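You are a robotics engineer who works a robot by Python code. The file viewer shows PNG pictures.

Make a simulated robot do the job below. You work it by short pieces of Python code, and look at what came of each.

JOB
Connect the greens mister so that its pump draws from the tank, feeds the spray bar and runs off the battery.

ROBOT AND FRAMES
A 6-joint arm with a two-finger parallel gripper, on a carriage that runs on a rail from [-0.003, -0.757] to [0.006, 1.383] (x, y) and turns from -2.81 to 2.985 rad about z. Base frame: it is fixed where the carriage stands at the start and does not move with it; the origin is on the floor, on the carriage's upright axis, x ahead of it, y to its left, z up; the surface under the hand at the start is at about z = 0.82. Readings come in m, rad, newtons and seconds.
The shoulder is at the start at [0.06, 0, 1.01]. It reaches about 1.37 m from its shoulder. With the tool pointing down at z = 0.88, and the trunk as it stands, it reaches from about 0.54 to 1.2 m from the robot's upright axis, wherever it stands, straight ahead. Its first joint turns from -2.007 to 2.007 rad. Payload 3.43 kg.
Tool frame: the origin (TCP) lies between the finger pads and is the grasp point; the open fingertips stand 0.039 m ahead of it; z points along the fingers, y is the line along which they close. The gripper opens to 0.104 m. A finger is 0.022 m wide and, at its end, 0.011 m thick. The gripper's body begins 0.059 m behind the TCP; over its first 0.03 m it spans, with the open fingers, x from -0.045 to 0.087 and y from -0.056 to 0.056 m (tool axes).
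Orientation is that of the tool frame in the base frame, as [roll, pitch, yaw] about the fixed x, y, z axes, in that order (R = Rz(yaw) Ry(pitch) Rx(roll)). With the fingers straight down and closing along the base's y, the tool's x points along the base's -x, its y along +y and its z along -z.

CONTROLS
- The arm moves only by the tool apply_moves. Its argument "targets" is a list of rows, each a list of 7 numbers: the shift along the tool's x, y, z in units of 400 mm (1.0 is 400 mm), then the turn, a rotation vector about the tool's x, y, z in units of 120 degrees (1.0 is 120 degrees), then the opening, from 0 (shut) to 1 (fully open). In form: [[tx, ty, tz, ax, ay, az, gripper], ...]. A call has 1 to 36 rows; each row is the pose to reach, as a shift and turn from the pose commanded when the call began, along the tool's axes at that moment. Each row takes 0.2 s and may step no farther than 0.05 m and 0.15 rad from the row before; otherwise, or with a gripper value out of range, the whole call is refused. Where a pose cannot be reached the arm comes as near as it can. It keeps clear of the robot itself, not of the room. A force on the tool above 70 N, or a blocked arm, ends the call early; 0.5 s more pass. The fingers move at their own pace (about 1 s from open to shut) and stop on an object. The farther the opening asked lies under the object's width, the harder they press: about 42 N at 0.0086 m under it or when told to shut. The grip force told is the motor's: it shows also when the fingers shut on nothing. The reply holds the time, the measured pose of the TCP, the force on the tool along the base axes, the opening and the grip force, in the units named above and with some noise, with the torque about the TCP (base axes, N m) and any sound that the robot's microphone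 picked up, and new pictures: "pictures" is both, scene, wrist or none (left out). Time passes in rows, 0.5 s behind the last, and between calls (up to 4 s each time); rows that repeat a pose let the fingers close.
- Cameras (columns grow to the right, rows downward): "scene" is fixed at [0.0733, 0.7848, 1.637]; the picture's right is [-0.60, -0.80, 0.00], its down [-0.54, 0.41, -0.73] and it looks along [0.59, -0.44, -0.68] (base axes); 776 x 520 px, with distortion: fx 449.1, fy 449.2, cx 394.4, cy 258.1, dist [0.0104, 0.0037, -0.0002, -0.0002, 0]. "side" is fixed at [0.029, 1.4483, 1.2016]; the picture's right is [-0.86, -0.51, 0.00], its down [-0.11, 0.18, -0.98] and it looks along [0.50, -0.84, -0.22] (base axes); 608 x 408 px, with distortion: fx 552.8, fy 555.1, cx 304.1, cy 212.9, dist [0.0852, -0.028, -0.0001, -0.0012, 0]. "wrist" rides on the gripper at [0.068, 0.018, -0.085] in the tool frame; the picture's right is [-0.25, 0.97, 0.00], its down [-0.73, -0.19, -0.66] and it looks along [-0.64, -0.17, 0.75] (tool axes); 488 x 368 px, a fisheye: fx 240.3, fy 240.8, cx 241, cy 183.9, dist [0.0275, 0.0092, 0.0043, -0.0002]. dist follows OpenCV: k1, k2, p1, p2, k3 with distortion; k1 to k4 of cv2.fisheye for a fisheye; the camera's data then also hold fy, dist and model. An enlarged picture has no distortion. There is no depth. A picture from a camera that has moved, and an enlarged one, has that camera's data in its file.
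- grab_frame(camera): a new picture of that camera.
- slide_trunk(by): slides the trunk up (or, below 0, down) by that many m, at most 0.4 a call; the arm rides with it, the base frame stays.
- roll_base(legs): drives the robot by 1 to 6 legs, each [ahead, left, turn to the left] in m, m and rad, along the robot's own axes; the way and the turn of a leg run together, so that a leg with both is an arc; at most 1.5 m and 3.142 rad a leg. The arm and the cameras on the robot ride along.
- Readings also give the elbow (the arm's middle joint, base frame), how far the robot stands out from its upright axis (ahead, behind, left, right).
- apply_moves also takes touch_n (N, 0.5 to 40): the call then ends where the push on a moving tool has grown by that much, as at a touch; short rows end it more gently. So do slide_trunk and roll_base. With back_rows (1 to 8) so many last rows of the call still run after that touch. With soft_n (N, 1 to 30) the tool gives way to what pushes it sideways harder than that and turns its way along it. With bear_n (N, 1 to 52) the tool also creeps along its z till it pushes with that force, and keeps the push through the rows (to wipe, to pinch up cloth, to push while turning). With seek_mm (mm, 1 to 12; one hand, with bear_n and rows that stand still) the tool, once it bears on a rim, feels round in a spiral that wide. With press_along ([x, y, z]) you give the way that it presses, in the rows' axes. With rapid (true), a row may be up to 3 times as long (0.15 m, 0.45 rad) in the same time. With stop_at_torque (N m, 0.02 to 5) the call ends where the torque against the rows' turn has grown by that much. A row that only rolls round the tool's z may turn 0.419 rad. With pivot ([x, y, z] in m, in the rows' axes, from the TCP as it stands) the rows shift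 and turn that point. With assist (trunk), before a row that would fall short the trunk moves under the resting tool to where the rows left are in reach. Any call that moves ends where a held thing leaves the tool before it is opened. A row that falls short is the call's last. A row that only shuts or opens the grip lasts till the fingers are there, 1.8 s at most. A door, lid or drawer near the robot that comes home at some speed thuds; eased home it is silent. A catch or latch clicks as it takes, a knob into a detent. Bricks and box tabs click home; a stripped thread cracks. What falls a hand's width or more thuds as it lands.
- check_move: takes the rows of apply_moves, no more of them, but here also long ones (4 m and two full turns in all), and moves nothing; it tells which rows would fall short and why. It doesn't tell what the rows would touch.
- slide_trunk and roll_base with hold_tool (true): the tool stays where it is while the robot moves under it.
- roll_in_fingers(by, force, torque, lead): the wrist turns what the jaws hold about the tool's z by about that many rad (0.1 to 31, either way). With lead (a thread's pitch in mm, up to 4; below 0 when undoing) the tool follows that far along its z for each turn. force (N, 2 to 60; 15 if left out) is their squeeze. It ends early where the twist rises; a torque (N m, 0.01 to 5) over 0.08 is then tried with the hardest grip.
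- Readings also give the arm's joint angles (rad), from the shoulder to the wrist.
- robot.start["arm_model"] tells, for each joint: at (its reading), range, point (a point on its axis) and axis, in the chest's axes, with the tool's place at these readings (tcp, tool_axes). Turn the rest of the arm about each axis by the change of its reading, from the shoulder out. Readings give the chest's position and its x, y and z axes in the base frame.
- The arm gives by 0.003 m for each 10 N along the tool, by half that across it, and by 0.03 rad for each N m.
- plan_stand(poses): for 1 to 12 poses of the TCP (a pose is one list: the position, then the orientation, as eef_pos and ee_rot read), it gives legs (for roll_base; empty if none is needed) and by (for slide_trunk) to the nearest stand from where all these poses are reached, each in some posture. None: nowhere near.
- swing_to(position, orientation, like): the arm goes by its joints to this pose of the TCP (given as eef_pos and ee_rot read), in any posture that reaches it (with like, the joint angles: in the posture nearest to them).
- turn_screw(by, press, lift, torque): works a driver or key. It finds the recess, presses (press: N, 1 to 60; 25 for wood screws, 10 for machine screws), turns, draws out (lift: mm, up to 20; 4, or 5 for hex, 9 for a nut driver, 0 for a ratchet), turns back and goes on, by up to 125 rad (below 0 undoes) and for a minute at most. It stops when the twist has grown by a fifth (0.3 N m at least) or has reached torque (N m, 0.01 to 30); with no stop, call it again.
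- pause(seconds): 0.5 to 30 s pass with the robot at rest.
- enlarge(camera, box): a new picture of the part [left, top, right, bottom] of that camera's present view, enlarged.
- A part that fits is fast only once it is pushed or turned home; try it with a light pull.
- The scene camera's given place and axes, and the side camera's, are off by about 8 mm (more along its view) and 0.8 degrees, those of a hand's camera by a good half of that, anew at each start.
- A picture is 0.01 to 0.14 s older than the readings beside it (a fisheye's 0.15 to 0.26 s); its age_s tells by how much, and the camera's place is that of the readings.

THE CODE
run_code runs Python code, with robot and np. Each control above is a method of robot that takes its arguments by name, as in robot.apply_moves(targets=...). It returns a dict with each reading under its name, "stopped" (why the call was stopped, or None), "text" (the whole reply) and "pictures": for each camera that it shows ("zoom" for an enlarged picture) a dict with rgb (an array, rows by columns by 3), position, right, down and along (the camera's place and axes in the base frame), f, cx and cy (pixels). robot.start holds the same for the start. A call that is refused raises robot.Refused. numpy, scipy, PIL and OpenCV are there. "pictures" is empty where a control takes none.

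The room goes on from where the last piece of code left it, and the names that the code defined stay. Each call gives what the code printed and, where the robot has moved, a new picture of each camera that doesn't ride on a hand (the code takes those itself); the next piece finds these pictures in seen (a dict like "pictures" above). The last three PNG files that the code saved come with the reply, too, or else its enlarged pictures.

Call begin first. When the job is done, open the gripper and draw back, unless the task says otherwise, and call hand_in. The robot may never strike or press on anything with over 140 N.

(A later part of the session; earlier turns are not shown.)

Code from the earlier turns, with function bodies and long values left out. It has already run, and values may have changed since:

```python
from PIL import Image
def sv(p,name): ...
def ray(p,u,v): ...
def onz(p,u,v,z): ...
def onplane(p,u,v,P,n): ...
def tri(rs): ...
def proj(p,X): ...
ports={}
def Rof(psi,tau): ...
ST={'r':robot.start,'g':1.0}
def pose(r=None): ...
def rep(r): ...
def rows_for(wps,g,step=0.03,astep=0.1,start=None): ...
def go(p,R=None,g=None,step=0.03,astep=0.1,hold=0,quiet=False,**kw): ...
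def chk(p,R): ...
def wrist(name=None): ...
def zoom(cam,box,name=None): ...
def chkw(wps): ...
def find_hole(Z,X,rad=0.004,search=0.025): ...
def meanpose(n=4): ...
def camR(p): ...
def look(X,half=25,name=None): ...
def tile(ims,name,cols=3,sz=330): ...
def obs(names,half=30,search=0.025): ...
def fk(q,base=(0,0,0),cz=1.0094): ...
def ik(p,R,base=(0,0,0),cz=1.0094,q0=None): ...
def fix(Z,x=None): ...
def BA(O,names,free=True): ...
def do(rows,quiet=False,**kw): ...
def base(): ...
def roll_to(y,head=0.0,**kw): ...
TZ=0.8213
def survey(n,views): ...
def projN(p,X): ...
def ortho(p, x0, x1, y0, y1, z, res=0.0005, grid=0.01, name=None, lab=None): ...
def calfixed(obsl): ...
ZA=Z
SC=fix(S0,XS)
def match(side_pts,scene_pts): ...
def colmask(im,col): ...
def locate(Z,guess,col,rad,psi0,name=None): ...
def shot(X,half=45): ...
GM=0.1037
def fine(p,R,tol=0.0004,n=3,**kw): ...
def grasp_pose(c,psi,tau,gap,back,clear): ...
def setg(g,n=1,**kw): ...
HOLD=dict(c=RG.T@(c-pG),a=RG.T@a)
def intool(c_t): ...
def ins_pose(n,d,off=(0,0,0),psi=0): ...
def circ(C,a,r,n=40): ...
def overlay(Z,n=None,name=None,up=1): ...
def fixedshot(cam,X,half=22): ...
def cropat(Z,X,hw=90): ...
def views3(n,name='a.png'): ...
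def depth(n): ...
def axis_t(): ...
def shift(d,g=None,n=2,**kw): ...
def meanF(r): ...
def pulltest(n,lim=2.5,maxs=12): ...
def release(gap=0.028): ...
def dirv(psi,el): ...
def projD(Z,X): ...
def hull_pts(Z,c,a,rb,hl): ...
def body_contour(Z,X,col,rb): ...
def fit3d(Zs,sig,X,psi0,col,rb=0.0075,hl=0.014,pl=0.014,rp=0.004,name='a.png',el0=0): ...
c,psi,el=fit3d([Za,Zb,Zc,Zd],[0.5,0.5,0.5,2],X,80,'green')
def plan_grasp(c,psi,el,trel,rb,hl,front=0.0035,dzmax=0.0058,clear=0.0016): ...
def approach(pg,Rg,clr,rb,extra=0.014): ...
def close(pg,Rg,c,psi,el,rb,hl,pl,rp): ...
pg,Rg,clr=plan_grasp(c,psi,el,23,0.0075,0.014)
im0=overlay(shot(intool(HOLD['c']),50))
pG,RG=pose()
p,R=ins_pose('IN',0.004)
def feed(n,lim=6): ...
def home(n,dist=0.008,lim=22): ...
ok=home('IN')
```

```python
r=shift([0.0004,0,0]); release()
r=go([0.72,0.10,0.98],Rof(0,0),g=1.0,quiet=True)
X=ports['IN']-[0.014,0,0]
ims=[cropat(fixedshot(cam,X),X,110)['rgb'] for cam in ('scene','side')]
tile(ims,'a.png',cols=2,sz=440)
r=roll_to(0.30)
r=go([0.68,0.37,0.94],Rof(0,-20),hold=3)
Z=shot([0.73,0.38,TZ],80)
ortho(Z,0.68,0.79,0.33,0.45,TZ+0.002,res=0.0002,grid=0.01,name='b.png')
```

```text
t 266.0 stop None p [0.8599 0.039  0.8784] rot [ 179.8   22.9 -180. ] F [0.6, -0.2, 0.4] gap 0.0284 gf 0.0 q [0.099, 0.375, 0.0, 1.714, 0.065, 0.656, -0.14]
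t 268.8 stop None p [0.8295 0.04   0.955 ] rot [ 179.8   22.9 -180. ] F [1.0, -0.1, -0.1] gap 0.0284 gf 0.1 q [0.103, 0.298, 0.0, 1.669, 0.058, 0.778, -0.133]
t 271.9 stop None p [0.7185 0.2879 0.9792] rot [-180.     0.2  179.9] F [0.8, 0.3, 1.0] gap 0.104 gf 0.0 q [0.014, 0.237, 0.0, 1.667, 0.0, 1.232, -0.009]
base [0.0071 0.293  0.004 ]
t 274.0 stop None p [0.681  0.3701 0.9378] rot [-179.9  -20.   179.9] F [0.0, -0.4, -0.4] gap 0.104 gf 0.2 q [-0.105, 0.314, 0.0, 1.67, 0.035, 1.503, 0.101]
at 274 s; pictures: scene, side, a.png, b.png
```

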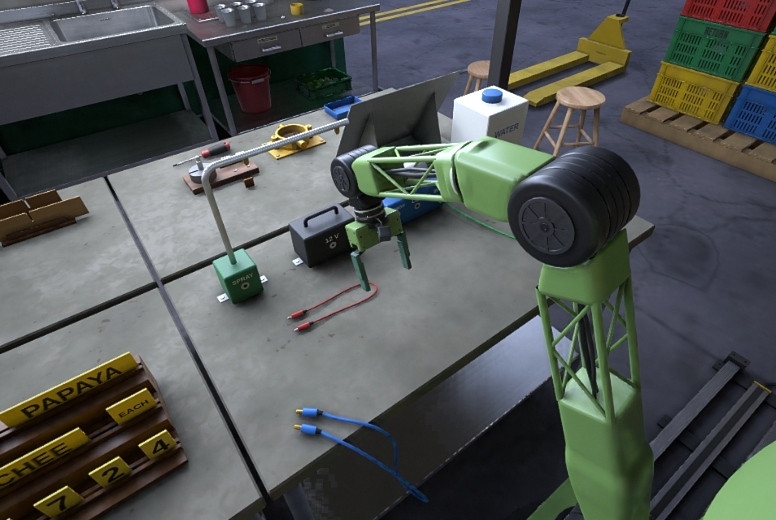

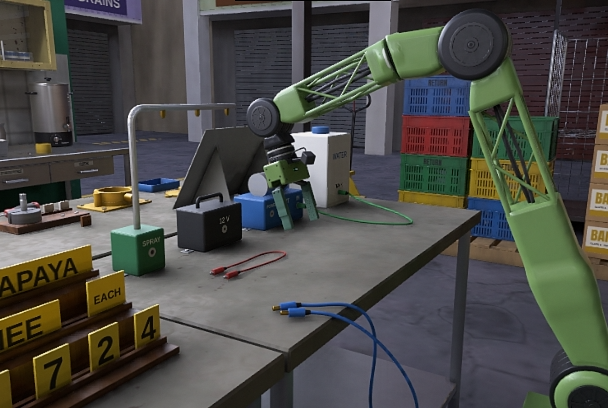

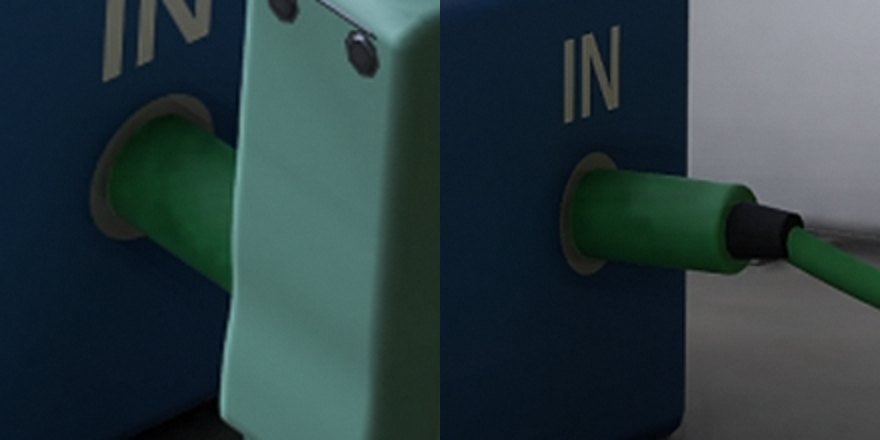

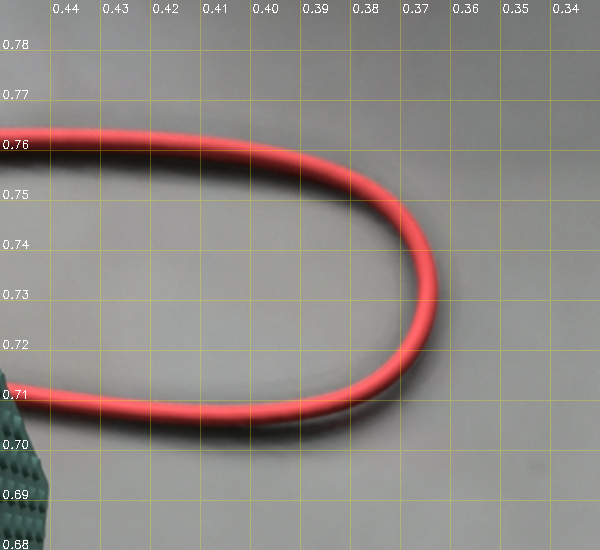

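```python
R=Rof(0,0); ap=np.array([0.7325,0.3660,0])
r=go(ap+[0,0,0.89],R,g=0.022/GM,hold=4,quiet=True)
r=go(ap+[0,0,0.855],R,step=0.01,quiet=True); fine(ap+[0,0,0.855],R,n=2)
r=go(ap+[0,0,0.8452],R,step=0.002,touch_n=4,hold=1)
r=setg(0.0085/GM,3)
r=go(ap+[0,0,0.839],R,step=0.0007,touch_n=3); p0,_=pose()
r=shift([0,0,0.0003]); rep(r)
im1=shot(ap+[0,0,TZ],50)['rgb']
p0,_=pose()
r=go(p0+[0.022,-0.04,0],R,step=0.005,touch_n=10)
im2=shot(pose()[0]-[0,0,0.02],50)['rgb']; tile([im1,im2],'a.png',cols=2,sz=400)
```

```text
fine err mm [-1.9  0.7  0. ] deg [ 0.21 -0.23 -0.09] F [0.4, -0.9, 0.9]
t 279.8 stop None p [0.7334 0.3656 0.8451] rot [179.9  -0.3 179.9] F [0.1, -0.1, 0.3] gap 0.0224 gf 0.1 q [-0.099, 0.333, 0.0, 1.827, 0.003, 0.984, 0.105]
t 282.9 stop stopped in row 8: the force on the tool changed by as much as was asked; the commanded pose now lies on the row's line, as far along as the tool got p [0.7335 0.3658 0.8422] rot [179.9  -0.2 179.9] F [-0.4, 0.1, -0.2] gap 0.009 gf 0.1 q [-0.101, 0.333, 0.0, 1.833, 0.002, 0.979, 0.106]
t 284.1 stop None p [0.7332 0.3653 0.8427] rot [179.9  -0.3 179.9] F [-0.7, -0.2, 0.5] gap 0.009 gf 0.0 q [-0.101, 0.333, 0.0, 1.833, 0.003, 0.981, 0.105]
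t 286.5 stop None p [0.7539 0.3256 0.8429] rot [-179.8    0.2 -179.6] F [0.3, -0.5, -0.2] gap 0.009 gf 0.3 q [-0.042, 0.356, 0.0, 1.794, -0.003, 0.99, 0.042]
at 287 s; pictures: scene, side, a.png
```

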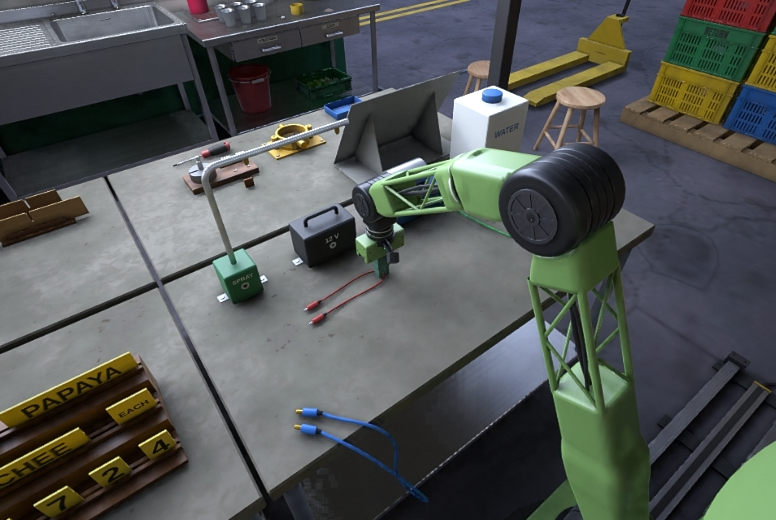

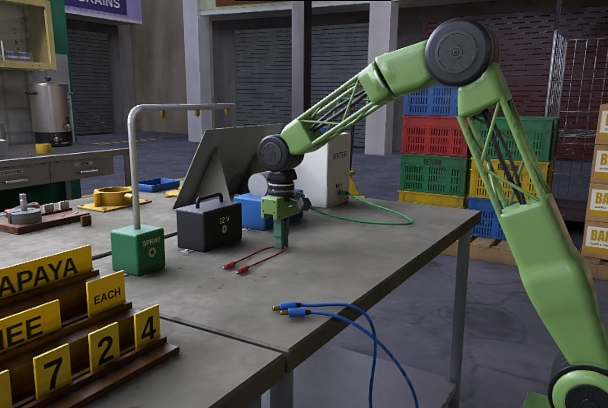

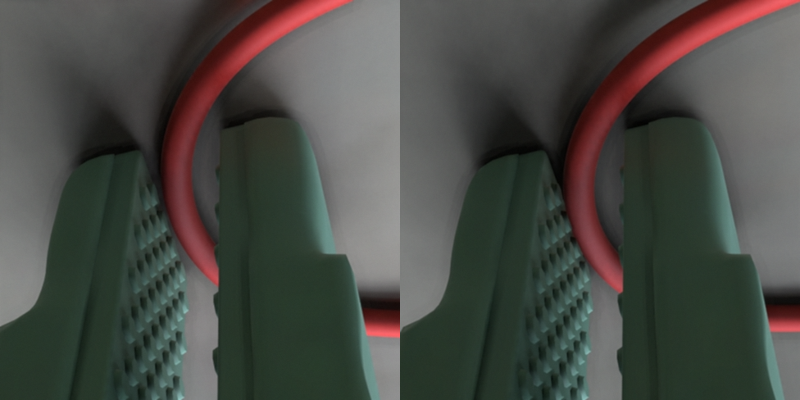

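```python
p0,_=pose()
r=go([0.768,0.255,p0[2]],R,step=0.006,touch_n=10)
r=shift([0,0.001,0.0025]); r=setg(0.018/GM,2)
r=go(pose()[0]+[0,0,0.03],R,step=0.006,quiet=True)
r=go([0.66,0.30,0.97],Rof(0,0),g=1.0,quiet=True)
r=roll_to(0.60)
X=np.array([0.525,0.658,TZ+0.0075])
r=go([0.50,0.655,0.93],Rof(0,-20),hold=3,quiet=True); ST['r']=robot.pause(seconds=0.5); Za=shot(X,45)
r=go([0.52,0.62,0.90],Rof(100,0),hold=3,quiet=True); ST['r']=robot.pause(seconds=0.5); Zb=shot(X,55)
r=go([0.54,0.67,0.91],Rof(42,0),hold=3); ST['r']=robot.pause(seconds=0.5); Zc=shot(X,55)
Zd=fixedshot('side',X)
c,psi,el=fit3d([Za,Zb,Zc,Zd],[0.5,0.5,0.5,2],X,42,'blue')
```

```text
t 289.8 stop None p [0.7691 0.2558 0.8432] rot [-179.9    0.1  179.7] F [-0.2, 0.2, 0.1] gap 0.009 gf 0.0 q [0.059, 0.374, 0.0, 1.761, -0.002, 1.005, -0.051]
t 296.5 stop None p [0.6625 0.5952 0.968 ] rot [179.8   0.2 180. ] F [0.7, -0.1, 0.0] gap 0.1039 gf 0.1 q [0.0, 0.161, 0.0, 1.798, 0.003, 1.182, 0.0]
base [0.0044 0.5967 0.002 ]
t 306.5 stop None p [0.5416 0.6701 0.9081] rot [ 179.8    0.2 -137.8] F [-0.3, -0.4, 0.2] gap 0.1039 gf 0.0 q [-0.154, 0.033, 0.0, 2.096, 0.003, 1.012, -0.581]
c [0.5267 0.6596 0.8297] h 8.4 psi 47.5 el -1.2 offs [[-0.47, 0.0, 0.11], [-0.18, -0.18, 0.01], [0.58, 0.49, 0.09], [5.25, 0.54, -0.0]]
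at 307 s; pictures: scene, side, a.png
```

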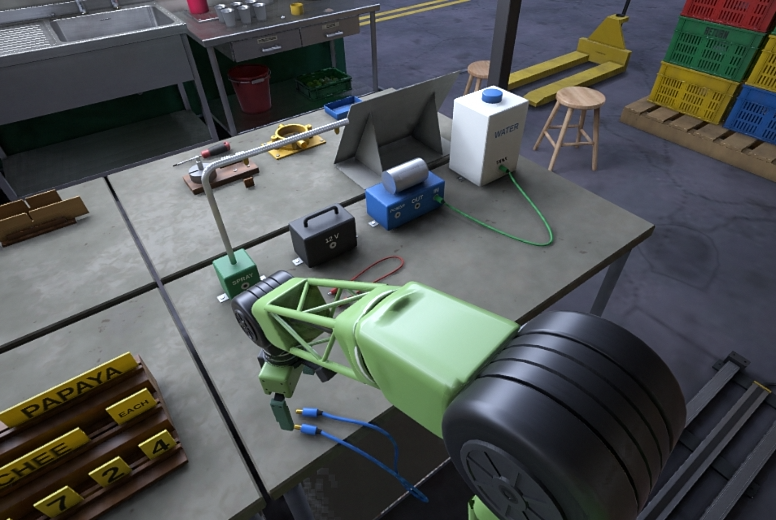

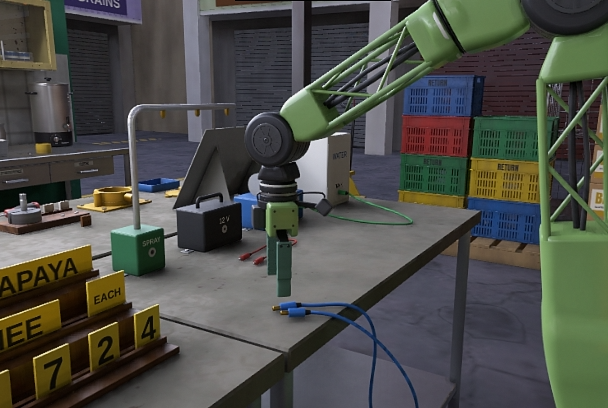

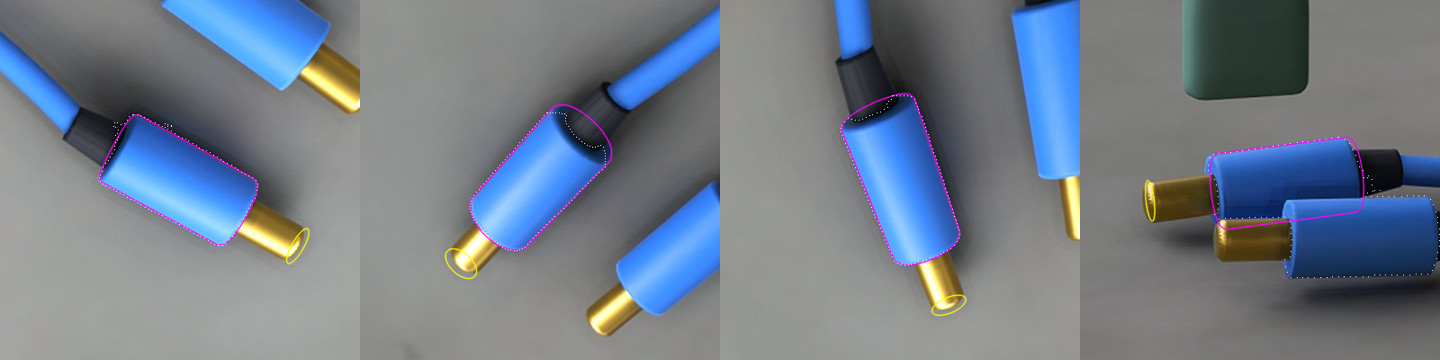

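```python
cb2,psb2,_=locate(ZA,(0.497,0.678),'blue',0.0075,35)
a=dirv(psi,0); b=np.array([-a[1],a[0],0]); print('b2 lon,lat',(cb2-c)@a,(cb2-c)@b,'shoulder lat',(cb2+dirv(psb2,0)*0.014-c)@b-0.0075)
pg,Rg,clr=plan_grasp(c,psi,el,22,0.0075,0.014)
approach(pg,Rg,clr,0.0075,extra=0.008)
tile([shot(c,60)['rgb'],cropat(fixedshot('side',c,30),c,150)['rgb'],cropat(fixedshot('scene',c),c,130)['rgb']],'a.png',sz=440)
```

```text
plug [0.4968 0.6773] psi 42.5 len 0.0294 dia 0.0162
b2 lon,lat -0.007097853859449157 0.03410380347155021 shoulder lat 0.025371722600210013
dz 2.9 clear 1.6 [0.5217 0.6541 0.8466] (array([-0.  , -0.01,  0.  ,  2.33,  0.47,  0.62, -1.18]), 0.0)
fine err mm [ 0.9  0.8 -1. ] deg [ 0.2  -0.37  0.24] F [0.4, 1.0, -0.2]
t 312.6 stop None p [0.5196 0.6524 0.8488] rot [-179.7   20.2 -132.5] F [0.4, 0.2, -0.6] gap 0.0234 gf 0.1 q [-0.012, -0.01, 0.0, 2.332, 0.443, 0.616, -1.152]
err [-2.1 -1.7  2.2]
at 313 s; pictures: scene, side, a.png
```

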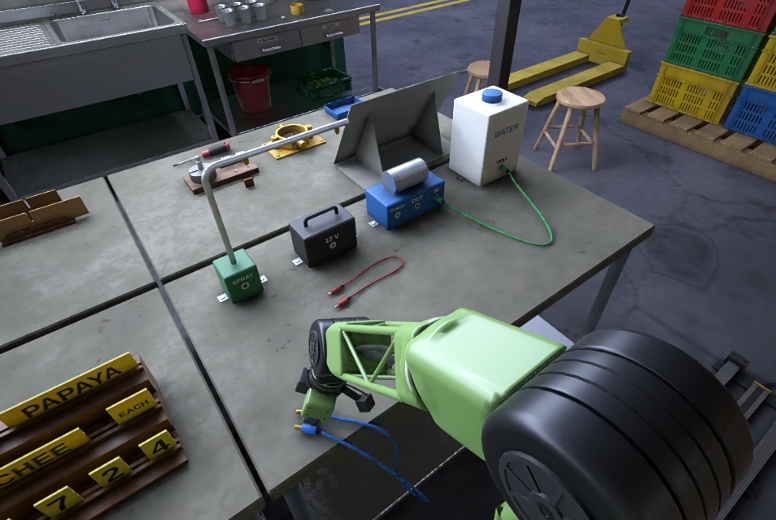

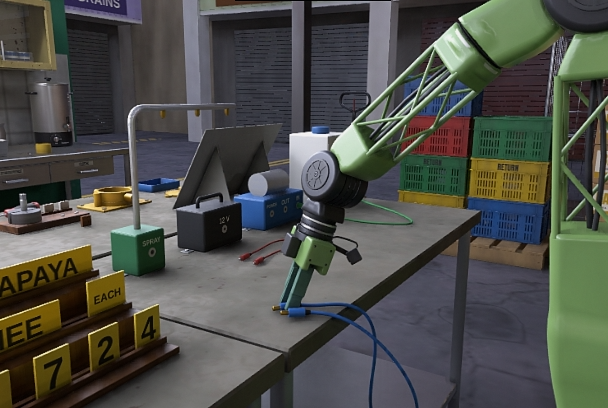

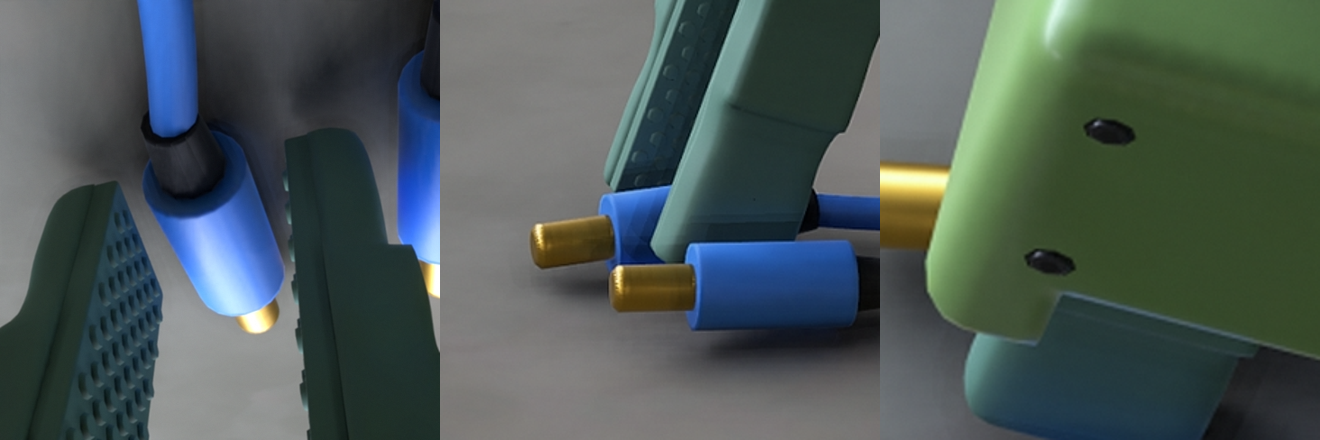

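```python
close(pg,Rg,c,psi,el,0.0075,0.014,0.014,0.004)
im0=overlay(shot(intool(HOLD['c']),50),name='a.png')
pG,RG=pose()
r=go(pG+[0.008,0,0.012],RG,step=0.004,quiet=True)
r=go([0.60,0.60,0.865],Rof(15,22),step=0.008,astep=0.05)
```

```text
t 314.6 stop None p [0.5239 0.6541 0.8472] rot [ 179.8   20.7 -132.6] F [-0.9, -0.7, -0.2] gap 0.0209 gf 0.1 q [-0.01, -0.003, 0.0, 2.33, 0.466, 0.616, -1.171]
err [ 2.2 -0.   0.6]
t 315.8 stop None p [0.5232 0.6535 0.8464] rot [ 179.7   20.7 -132.6] F [-0.4, 0.1, 1.1] gap 0.0147 gf 41.9 q [-0.01, -0.002, 0.0, 2.33, 0.466, 0.616, -1.171]
[-0.0005  0.0014  0.0181] [-0.9276 -0.0002  0.3735]
t 320.1 stop None p [0.5988 0.5984 0.8634] rot [ 180.    22.3 -165.1] F [-0.6, 0.2, -1.5] gap 0.0147 gf 41.6 q [0.037, 0.047, 0.0, 2.234, 0.236, 0.499, -0.482]
at 320 s; pictures: scene, side, a.png
```

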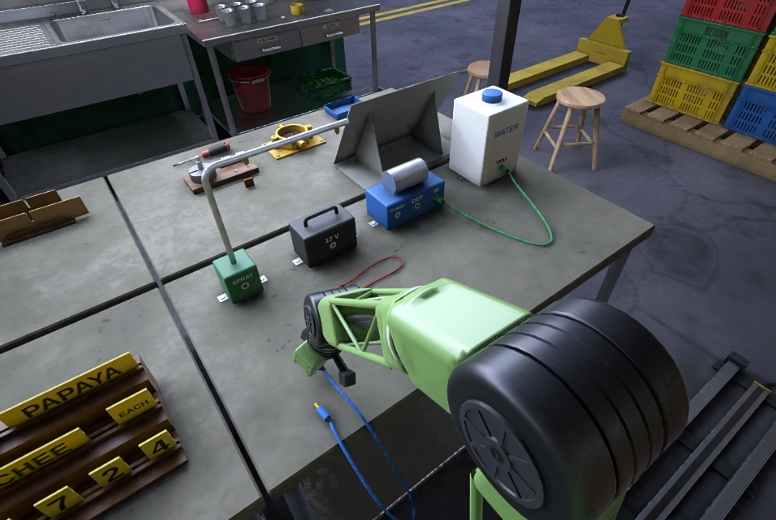

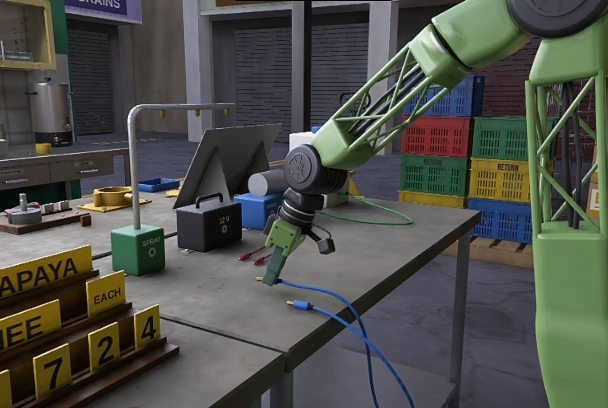

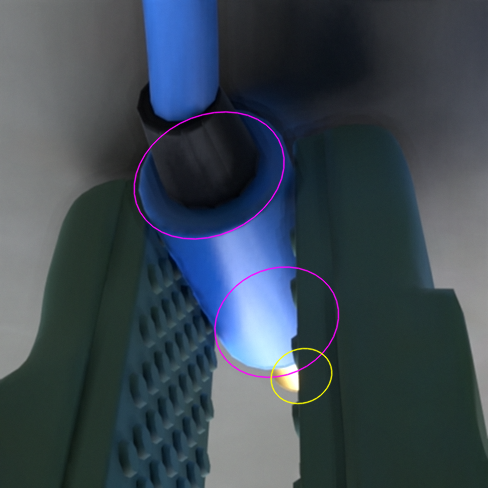

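```python
r=go([0.70,0.58,0.875],Rof(0,22),step=0.008,astep=0.05)
```

```text
t 324.4 stop None p [0.6985 0.58   0.877 ] rot [-179.9   21.6 -179.9] F [-0.7, 0.2, 0.1] gap 0.0147 gf 41.9 q [0.024, 0.166, 0.0, 2.04, 0.014, 0.555, -0.033]
at 324 s; pictures: scene, side
```

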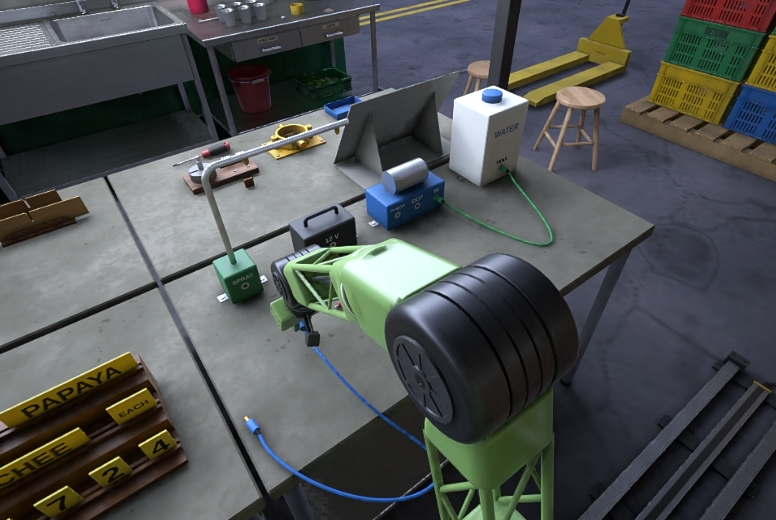

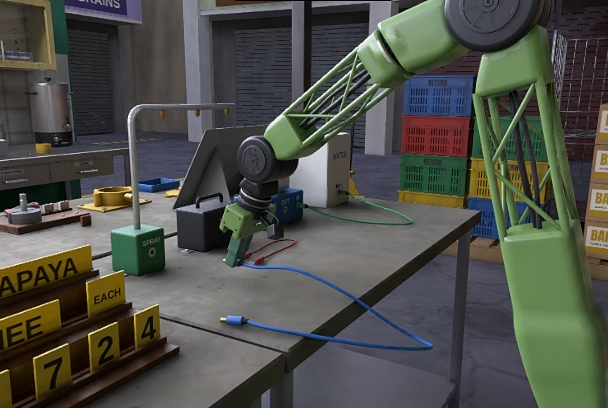

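```python
r=go([0.79,0.56,0.905],Rof(0,22),step=0.008,astep=0.05,quiet=True)
r=go([0.80,0.48,0.915],Rof(0,22),step=0.008,astep=0.05)
```

```text
t 330.9 stop None p [0.7981 0.4794 0.9175] rot [-180.    22.2  179.6] F [0.4, -0.8, -0.2] gap 0.0147 gf 41.9 q [0.173, 0.281, 0.0, 1.775, 0.096, 0.705, -0.225]
at 331 s; pictures: scene, side
```

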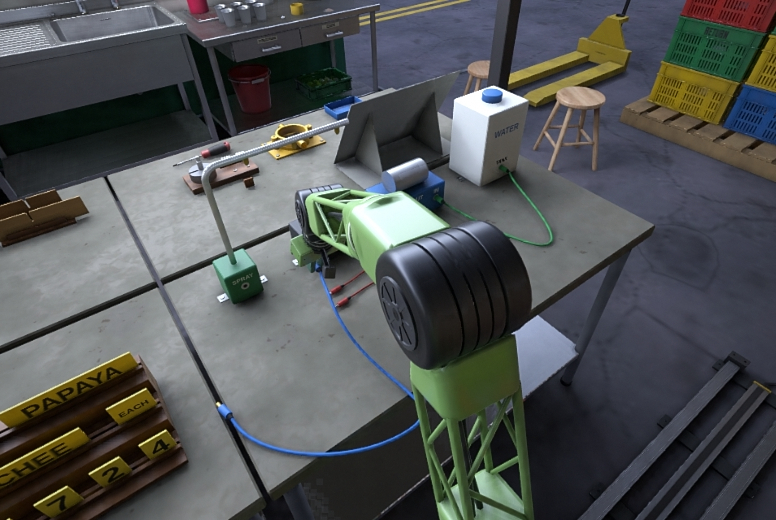

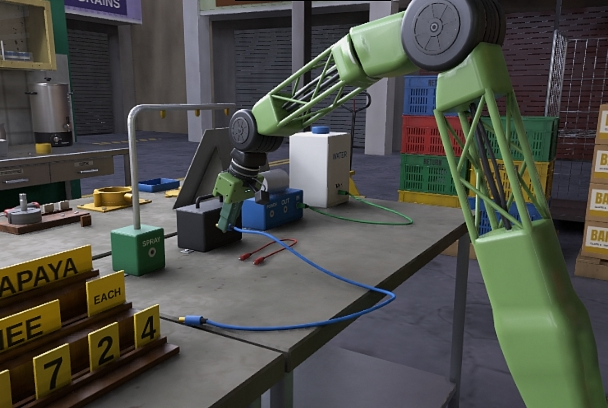

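```python
r=go([0.80,0.48,0.925],Rof(0,22),step=0.008,quiet=True)
r=roll_to(0.40)
```

```text
t 333.3 stop None p [0.8003 0.2809 0.9245] rot [ 179.7   21.8 -179.9] F [1.3, 0.0, -0.6] gap 0.0147 gf 42.2 q [0.175, 0.281, 0.0, 1.758, 0.103, 0.731, -0.237]
base [0.0043 0.3917 0.003 ]
at 333 s; pictures: scene, side
```

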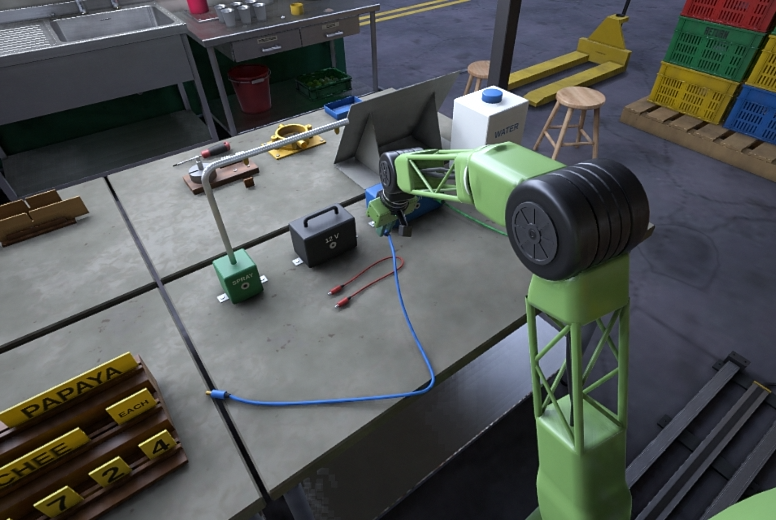

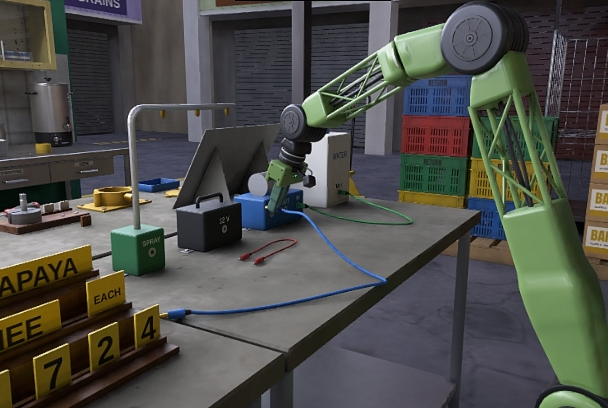

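```python
r=roll_to(0.20)
p,R=ins_pose('OUT',0.04); r=go(p+[0,0,0.01],R,step=0.012,quiet=True)
p,R=ins_pose('OUT',0.02); r=go(p,R,step=0.01,hold=1,quiet=True)
p,R=ins_pose('OUT',0.004); r=go(p,R,step=0.005,touch_n=4,hold=1); fine(p,R,n=2); print(depth('OUT'))
views3('OUT')
```

```text
t 335.1 stop None p [0.798  0.0923 0.925 ] rot [ 179.6   21.8 -179.5] F [0.2, 0.5, -0.2] gap 0.0147 gf 42.2 q [0.175, 0.281, 0.0, 1.758, 0.103, 0.731, -0.237]
base [0.0025 0.2021 0.006 ]
t 339.9 stop None p [0.8409 0.111  0.8814] rot [179.7  21.7 179.8] F [-0.4, 0.4, 0.1] gap 0.0147 gf 41.4 q [0.136, 0.356, 0.0, 1.733, 0.08, 0.677, -0.176]
fine err mm [-0.2  0.5 -1.6] deg [-0.03 -0.07 -0.16] F [0.0, -0.3, 0.0]
[-4.2  0.4 -1.6]
at 343 s; pictures: scene, side, a.png
```

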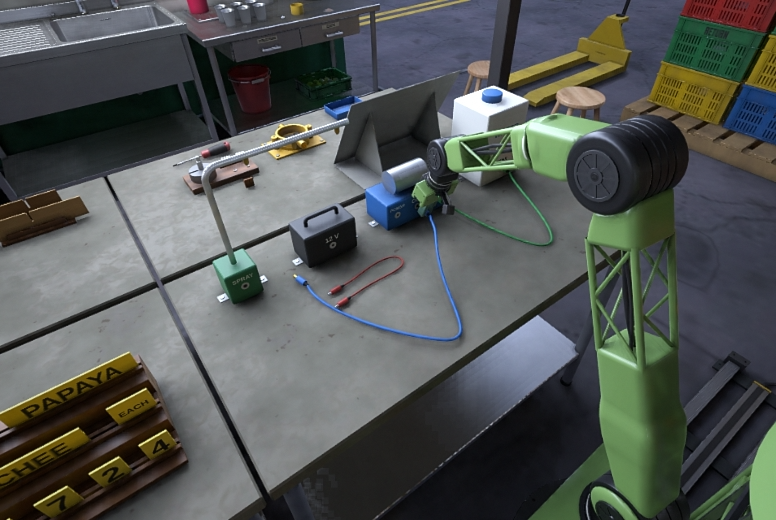

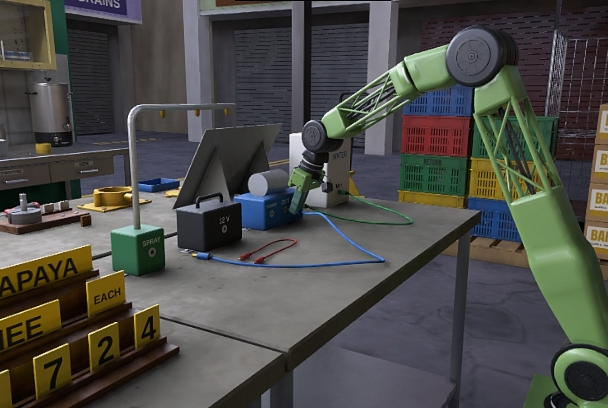

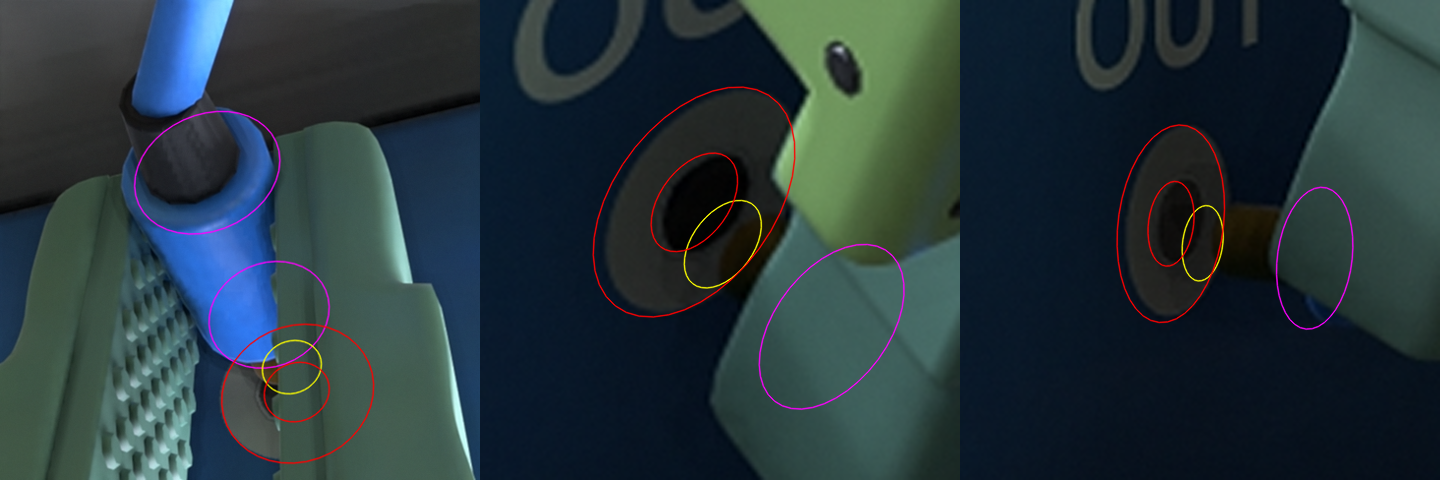

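```python
r=shift([0,-0.0005,0.0014]); print(depth('OUT'))
r=feed('OUT'); views3('OUT')
```

```text
[-5.3 -1.   0. ]
t 347.5 stop stopped in row 12: the force on the tool changed by as much as was asked; the commanded pose now lies on the row's line, as far along as the tool got p [0.848  0.1079 0.8833] rot [ 179.9   21.9 -180. ] F [-1.9, 0.3, -0.4] gap 0.0147 gf 42.0 q [0.136, 0.367, 0.0, 1.717, 0.077, 0.682, -0.176]
after feed [ 3.  -2.2  0.1]
t 350.7 stop stopped in row 10: it sank and bears again, or is held from two sides; the commanded pose is now the measured one p [0.857  0.1106 0.8838] rot [179.5  20.9 179.6] F [0.4, 0.0, 0.2] gap 0.0147 gf 41.4 q [0.134, 0.38, 0.0, 1.688, 0.075, 0.714, -0.166]
['the tool went since the first touch: [0.0072, 0.0002, 0.0003]'] [11.7  0.4 -0. ]
at 351 s; pictures: scene, side, a.png
```

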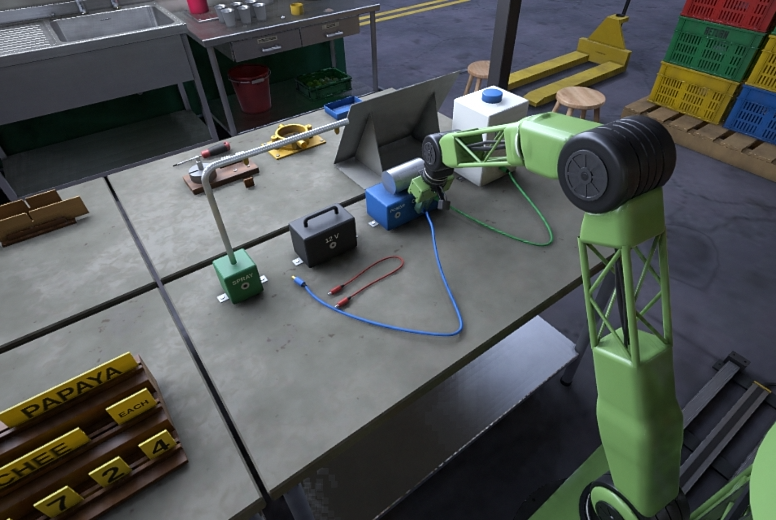

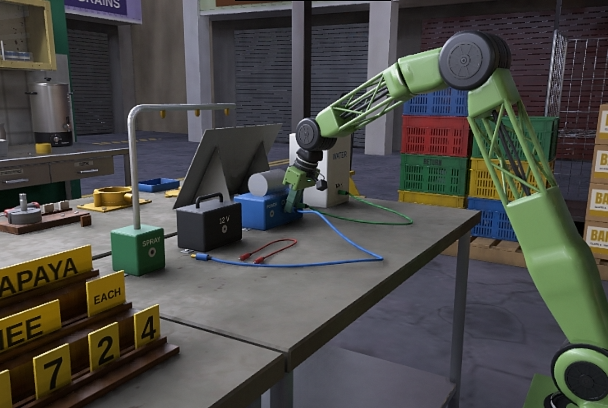

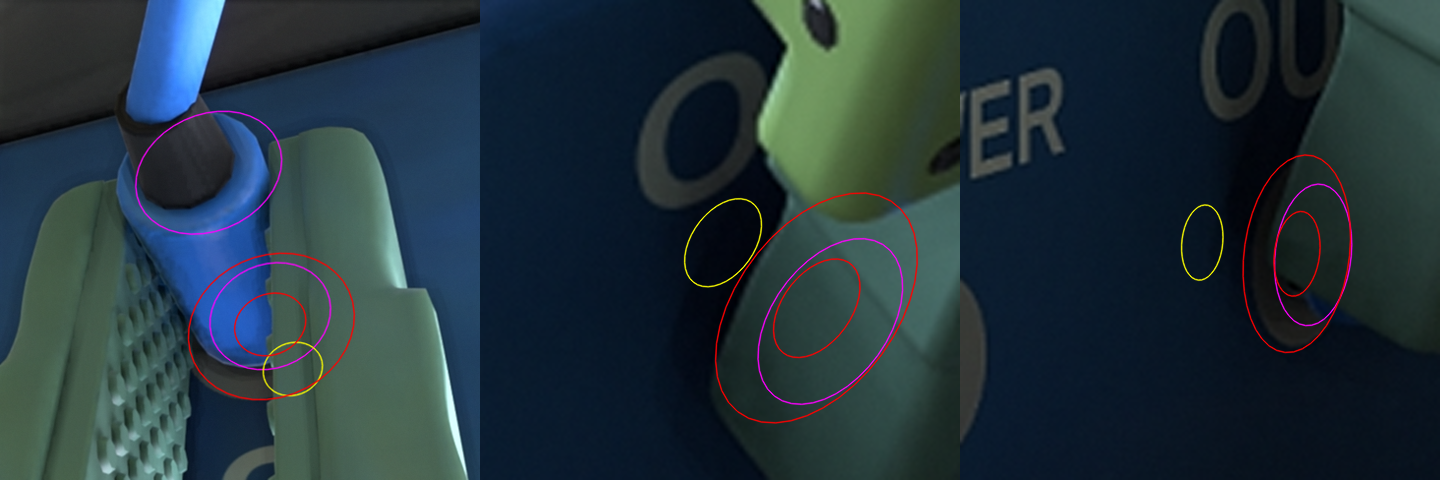

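```python
ok=home('OUT'); print(ok)
if ok: pulltest('OUT')
views3('OUT')
```

```text
['heard: snap']
t 353.4 stop None p [0.8607 0.1098 0.8837] rot [-179.9   21.2  179.9] F [-13.9, -0.1, -0.4] gap 0.0147 gf 41.8 q [0.131, 0.386, 0.0, 1.681, 0.063, 0.709, -0.159]
depth [15.5 -0.5  0.1]
[-14.95  -0.49   0.32] [15.5 -0.6 -0. ] []
True
  F [-8.99 -0.31  0.97] depth [15.4 -0.6  0. ]
  F [-2.23  1.7   2.12] depth [15.5 -0.5  0.1]
  F [ 0.18  0.65 -0.09] depth [15.5 -0.5  0.1]
  F [-0.26  0.88  0.28] depth [15.5 -0.5  0.1]
  F [2.36 1.97 0.46] depth [15.5 -0.6  0.2]
  F [4.9  1.26 0.34] depth [15.5 -0.6  0.1]
at 360 s; pictures: scene, side, a.png
```

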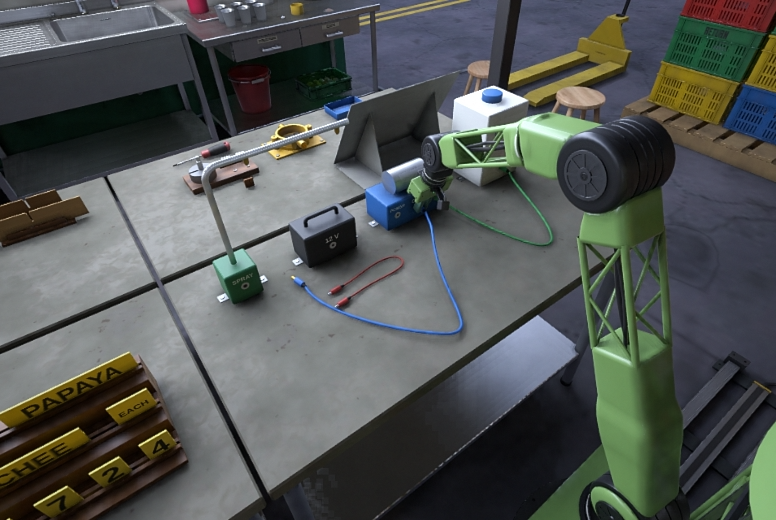

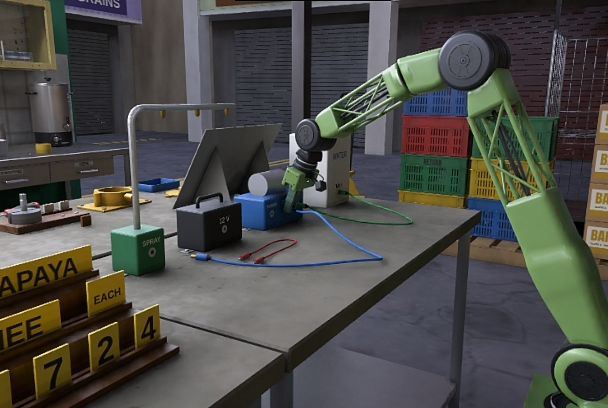

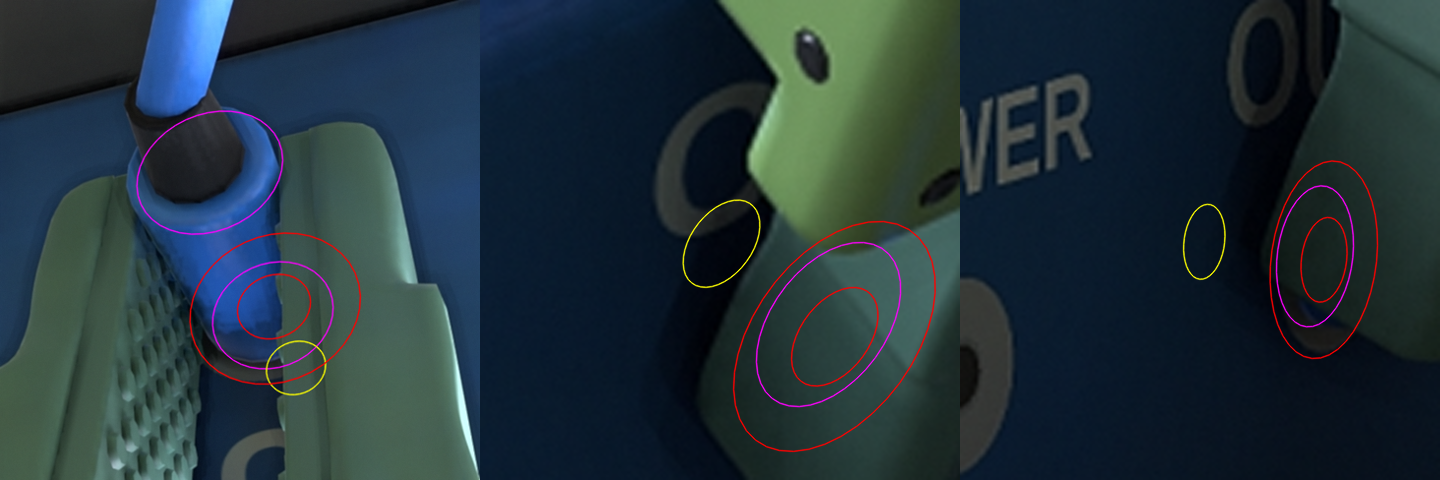

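```python
def release(gap=0.024):
    r=setg(gap/GM,3); rep(r)
    p,R=pose(); r=go(p-R[:,2]*0.025-[0.001,0,0],R,step=0.005,quiet=True); r=go(p-R[:,2]*0.08-[0.001,0,0],R,step=0.02,hold=1,quiet=True)
release()
r=go([0.76,0.15,0.99],Rof(0,10),g=1.0,quiet=True)
X=ports['OUT']-[0.014,0,0]
ims=[cropat(fixedshot(cam,X),X,110)['rgb'] for cam in ('scene','side')]
tile(ims,'b.png',cols=2,sz=440)
X=onz(SC,299,280,TZ+0.0075); print(X)
r=roll_to(0.50)
def st(): ST['r']=robot.pause(seconds=0.5)
r=go([X[0]-0.05,X[1],0.96],Rof(0,-10),hold=3,quiet=True); st(); Za=shot(X,45)
r=go([X[0]-0.03,X[1]-0.04,0.92],Rof(60,5),hold=3,quiet=True); st(); Zb=shot(X,55)
r=go([X[0]-0.03,X[1]+0.03,0.92],Rof(-50,5),hold=3); st(); Zc=shot(X,55)
Zd=fixedshot('side',X)
c,psi,el=fit3d([Za,Zb,Zc,Zd],[0.5,0.5,0.5,2],X,15,'blue')
```

```text
t 361.3 stop None p [0.8604 0.1098 0.8833] rot [-180.    21.9  179.9] F [-0.4, 0.0, -0.7] gap 0.0242 gf 0.1 q [0.133, 0.382, 0.0, 1.689, 0.072, 0.691, -0.166]
[0.8575 0.5071 0.8288]
t 367.4 stop None p [0.7638 0.4394 0.989 ] rot [179.9   9.7 179.2] F [0.2, -1.2, 0.0] gap 0.104 gf 0.1 q [0.084, 0.25, 0.0, 1.628, 0.016, 1.094, -0.082]
base [ 0.0046  0.5013 -0.004 ]
t 377.9 stop None p [0.8324 0.5416 0.9164] rot [179.7   4.2 132.3] F [0.0, -0.2, 0.7] gap 0.1044 gf 0.0 q [-0.073, 0.407, 0.0, 1.539, -0.059, 1.15, 0.923]
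c [0.8515 0.5105 0.8306] h 9.3 psi 11.9 el 0.7 offs [[0.48, -0.17, -0.03], [0.07, -0.14, -0.07], [-0.01, 0.58, 0.02], [1.7, 1.13, 0.13]]
at 378 s; pictures: scene, side, b.png, a.png
```

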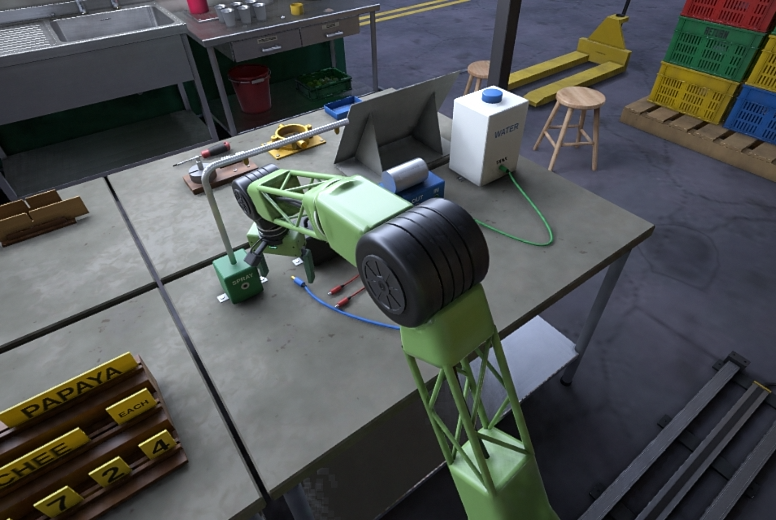

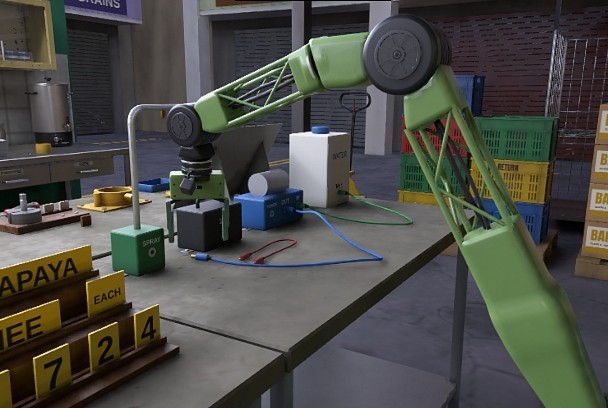

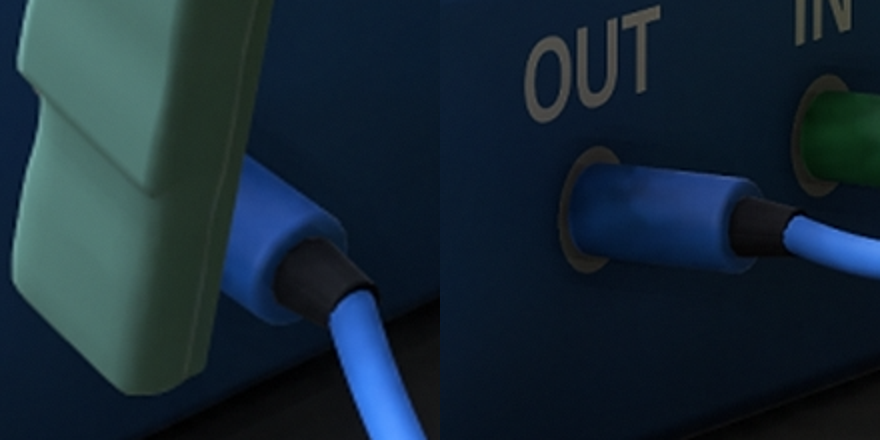

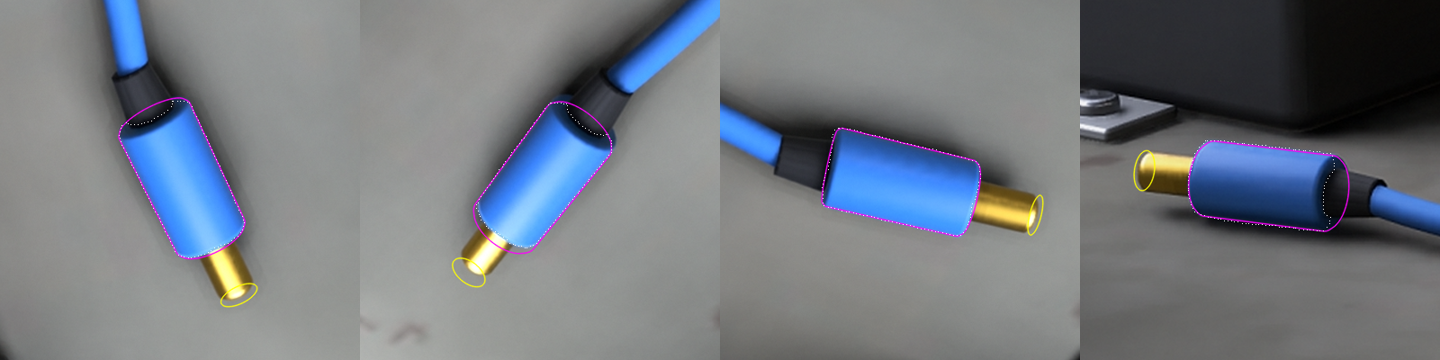

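```python
r=go([0.78,0.52,0.95],Rof(-20,10),g=0.03/GM,quiet=True)
pg,Rg,clr=plan_grasp(c,psi,el,22,0.0075,0.014,front=0.0045,clear=0.0026)
approach(pg,Rg,clr-0.001,0.0075,extra=0.012)
tile([shot(c,60)['rgb'],fixedshot('side',c+[0,0,0.05],60)['rgb'][:,100:510],fixedshot('scene',c+[0,0,0.03],50)['rgb'][:,130:650]],'a.png',sz=440)
```

```text
dz 2.4 clear 2.7 [0.8428 0.5087 0.8478] (array([ 0.01,  0.37,  0.  ,  1.8 ,  0.15,  0.59, -0.33]), 0.0)
fine err mm [-0.5 -0.1 -1.1] deg [0.04 0.2  0.02] F [-0.8, -0.2, -0.4]
t 385.6 stop None p [0.8435 0.5109 0.8499] rot [ 179.9   23.  -168.2] F [0.0, 0.0, -0.3] gap 0.0268 gf 0.0 q [0.005, 0.368, 0.0, 1.796, 0.154, 0.59, -0.33]
err [0.7 2.2 2.1]
at 386 s; pictures: scene, side, a.png
```

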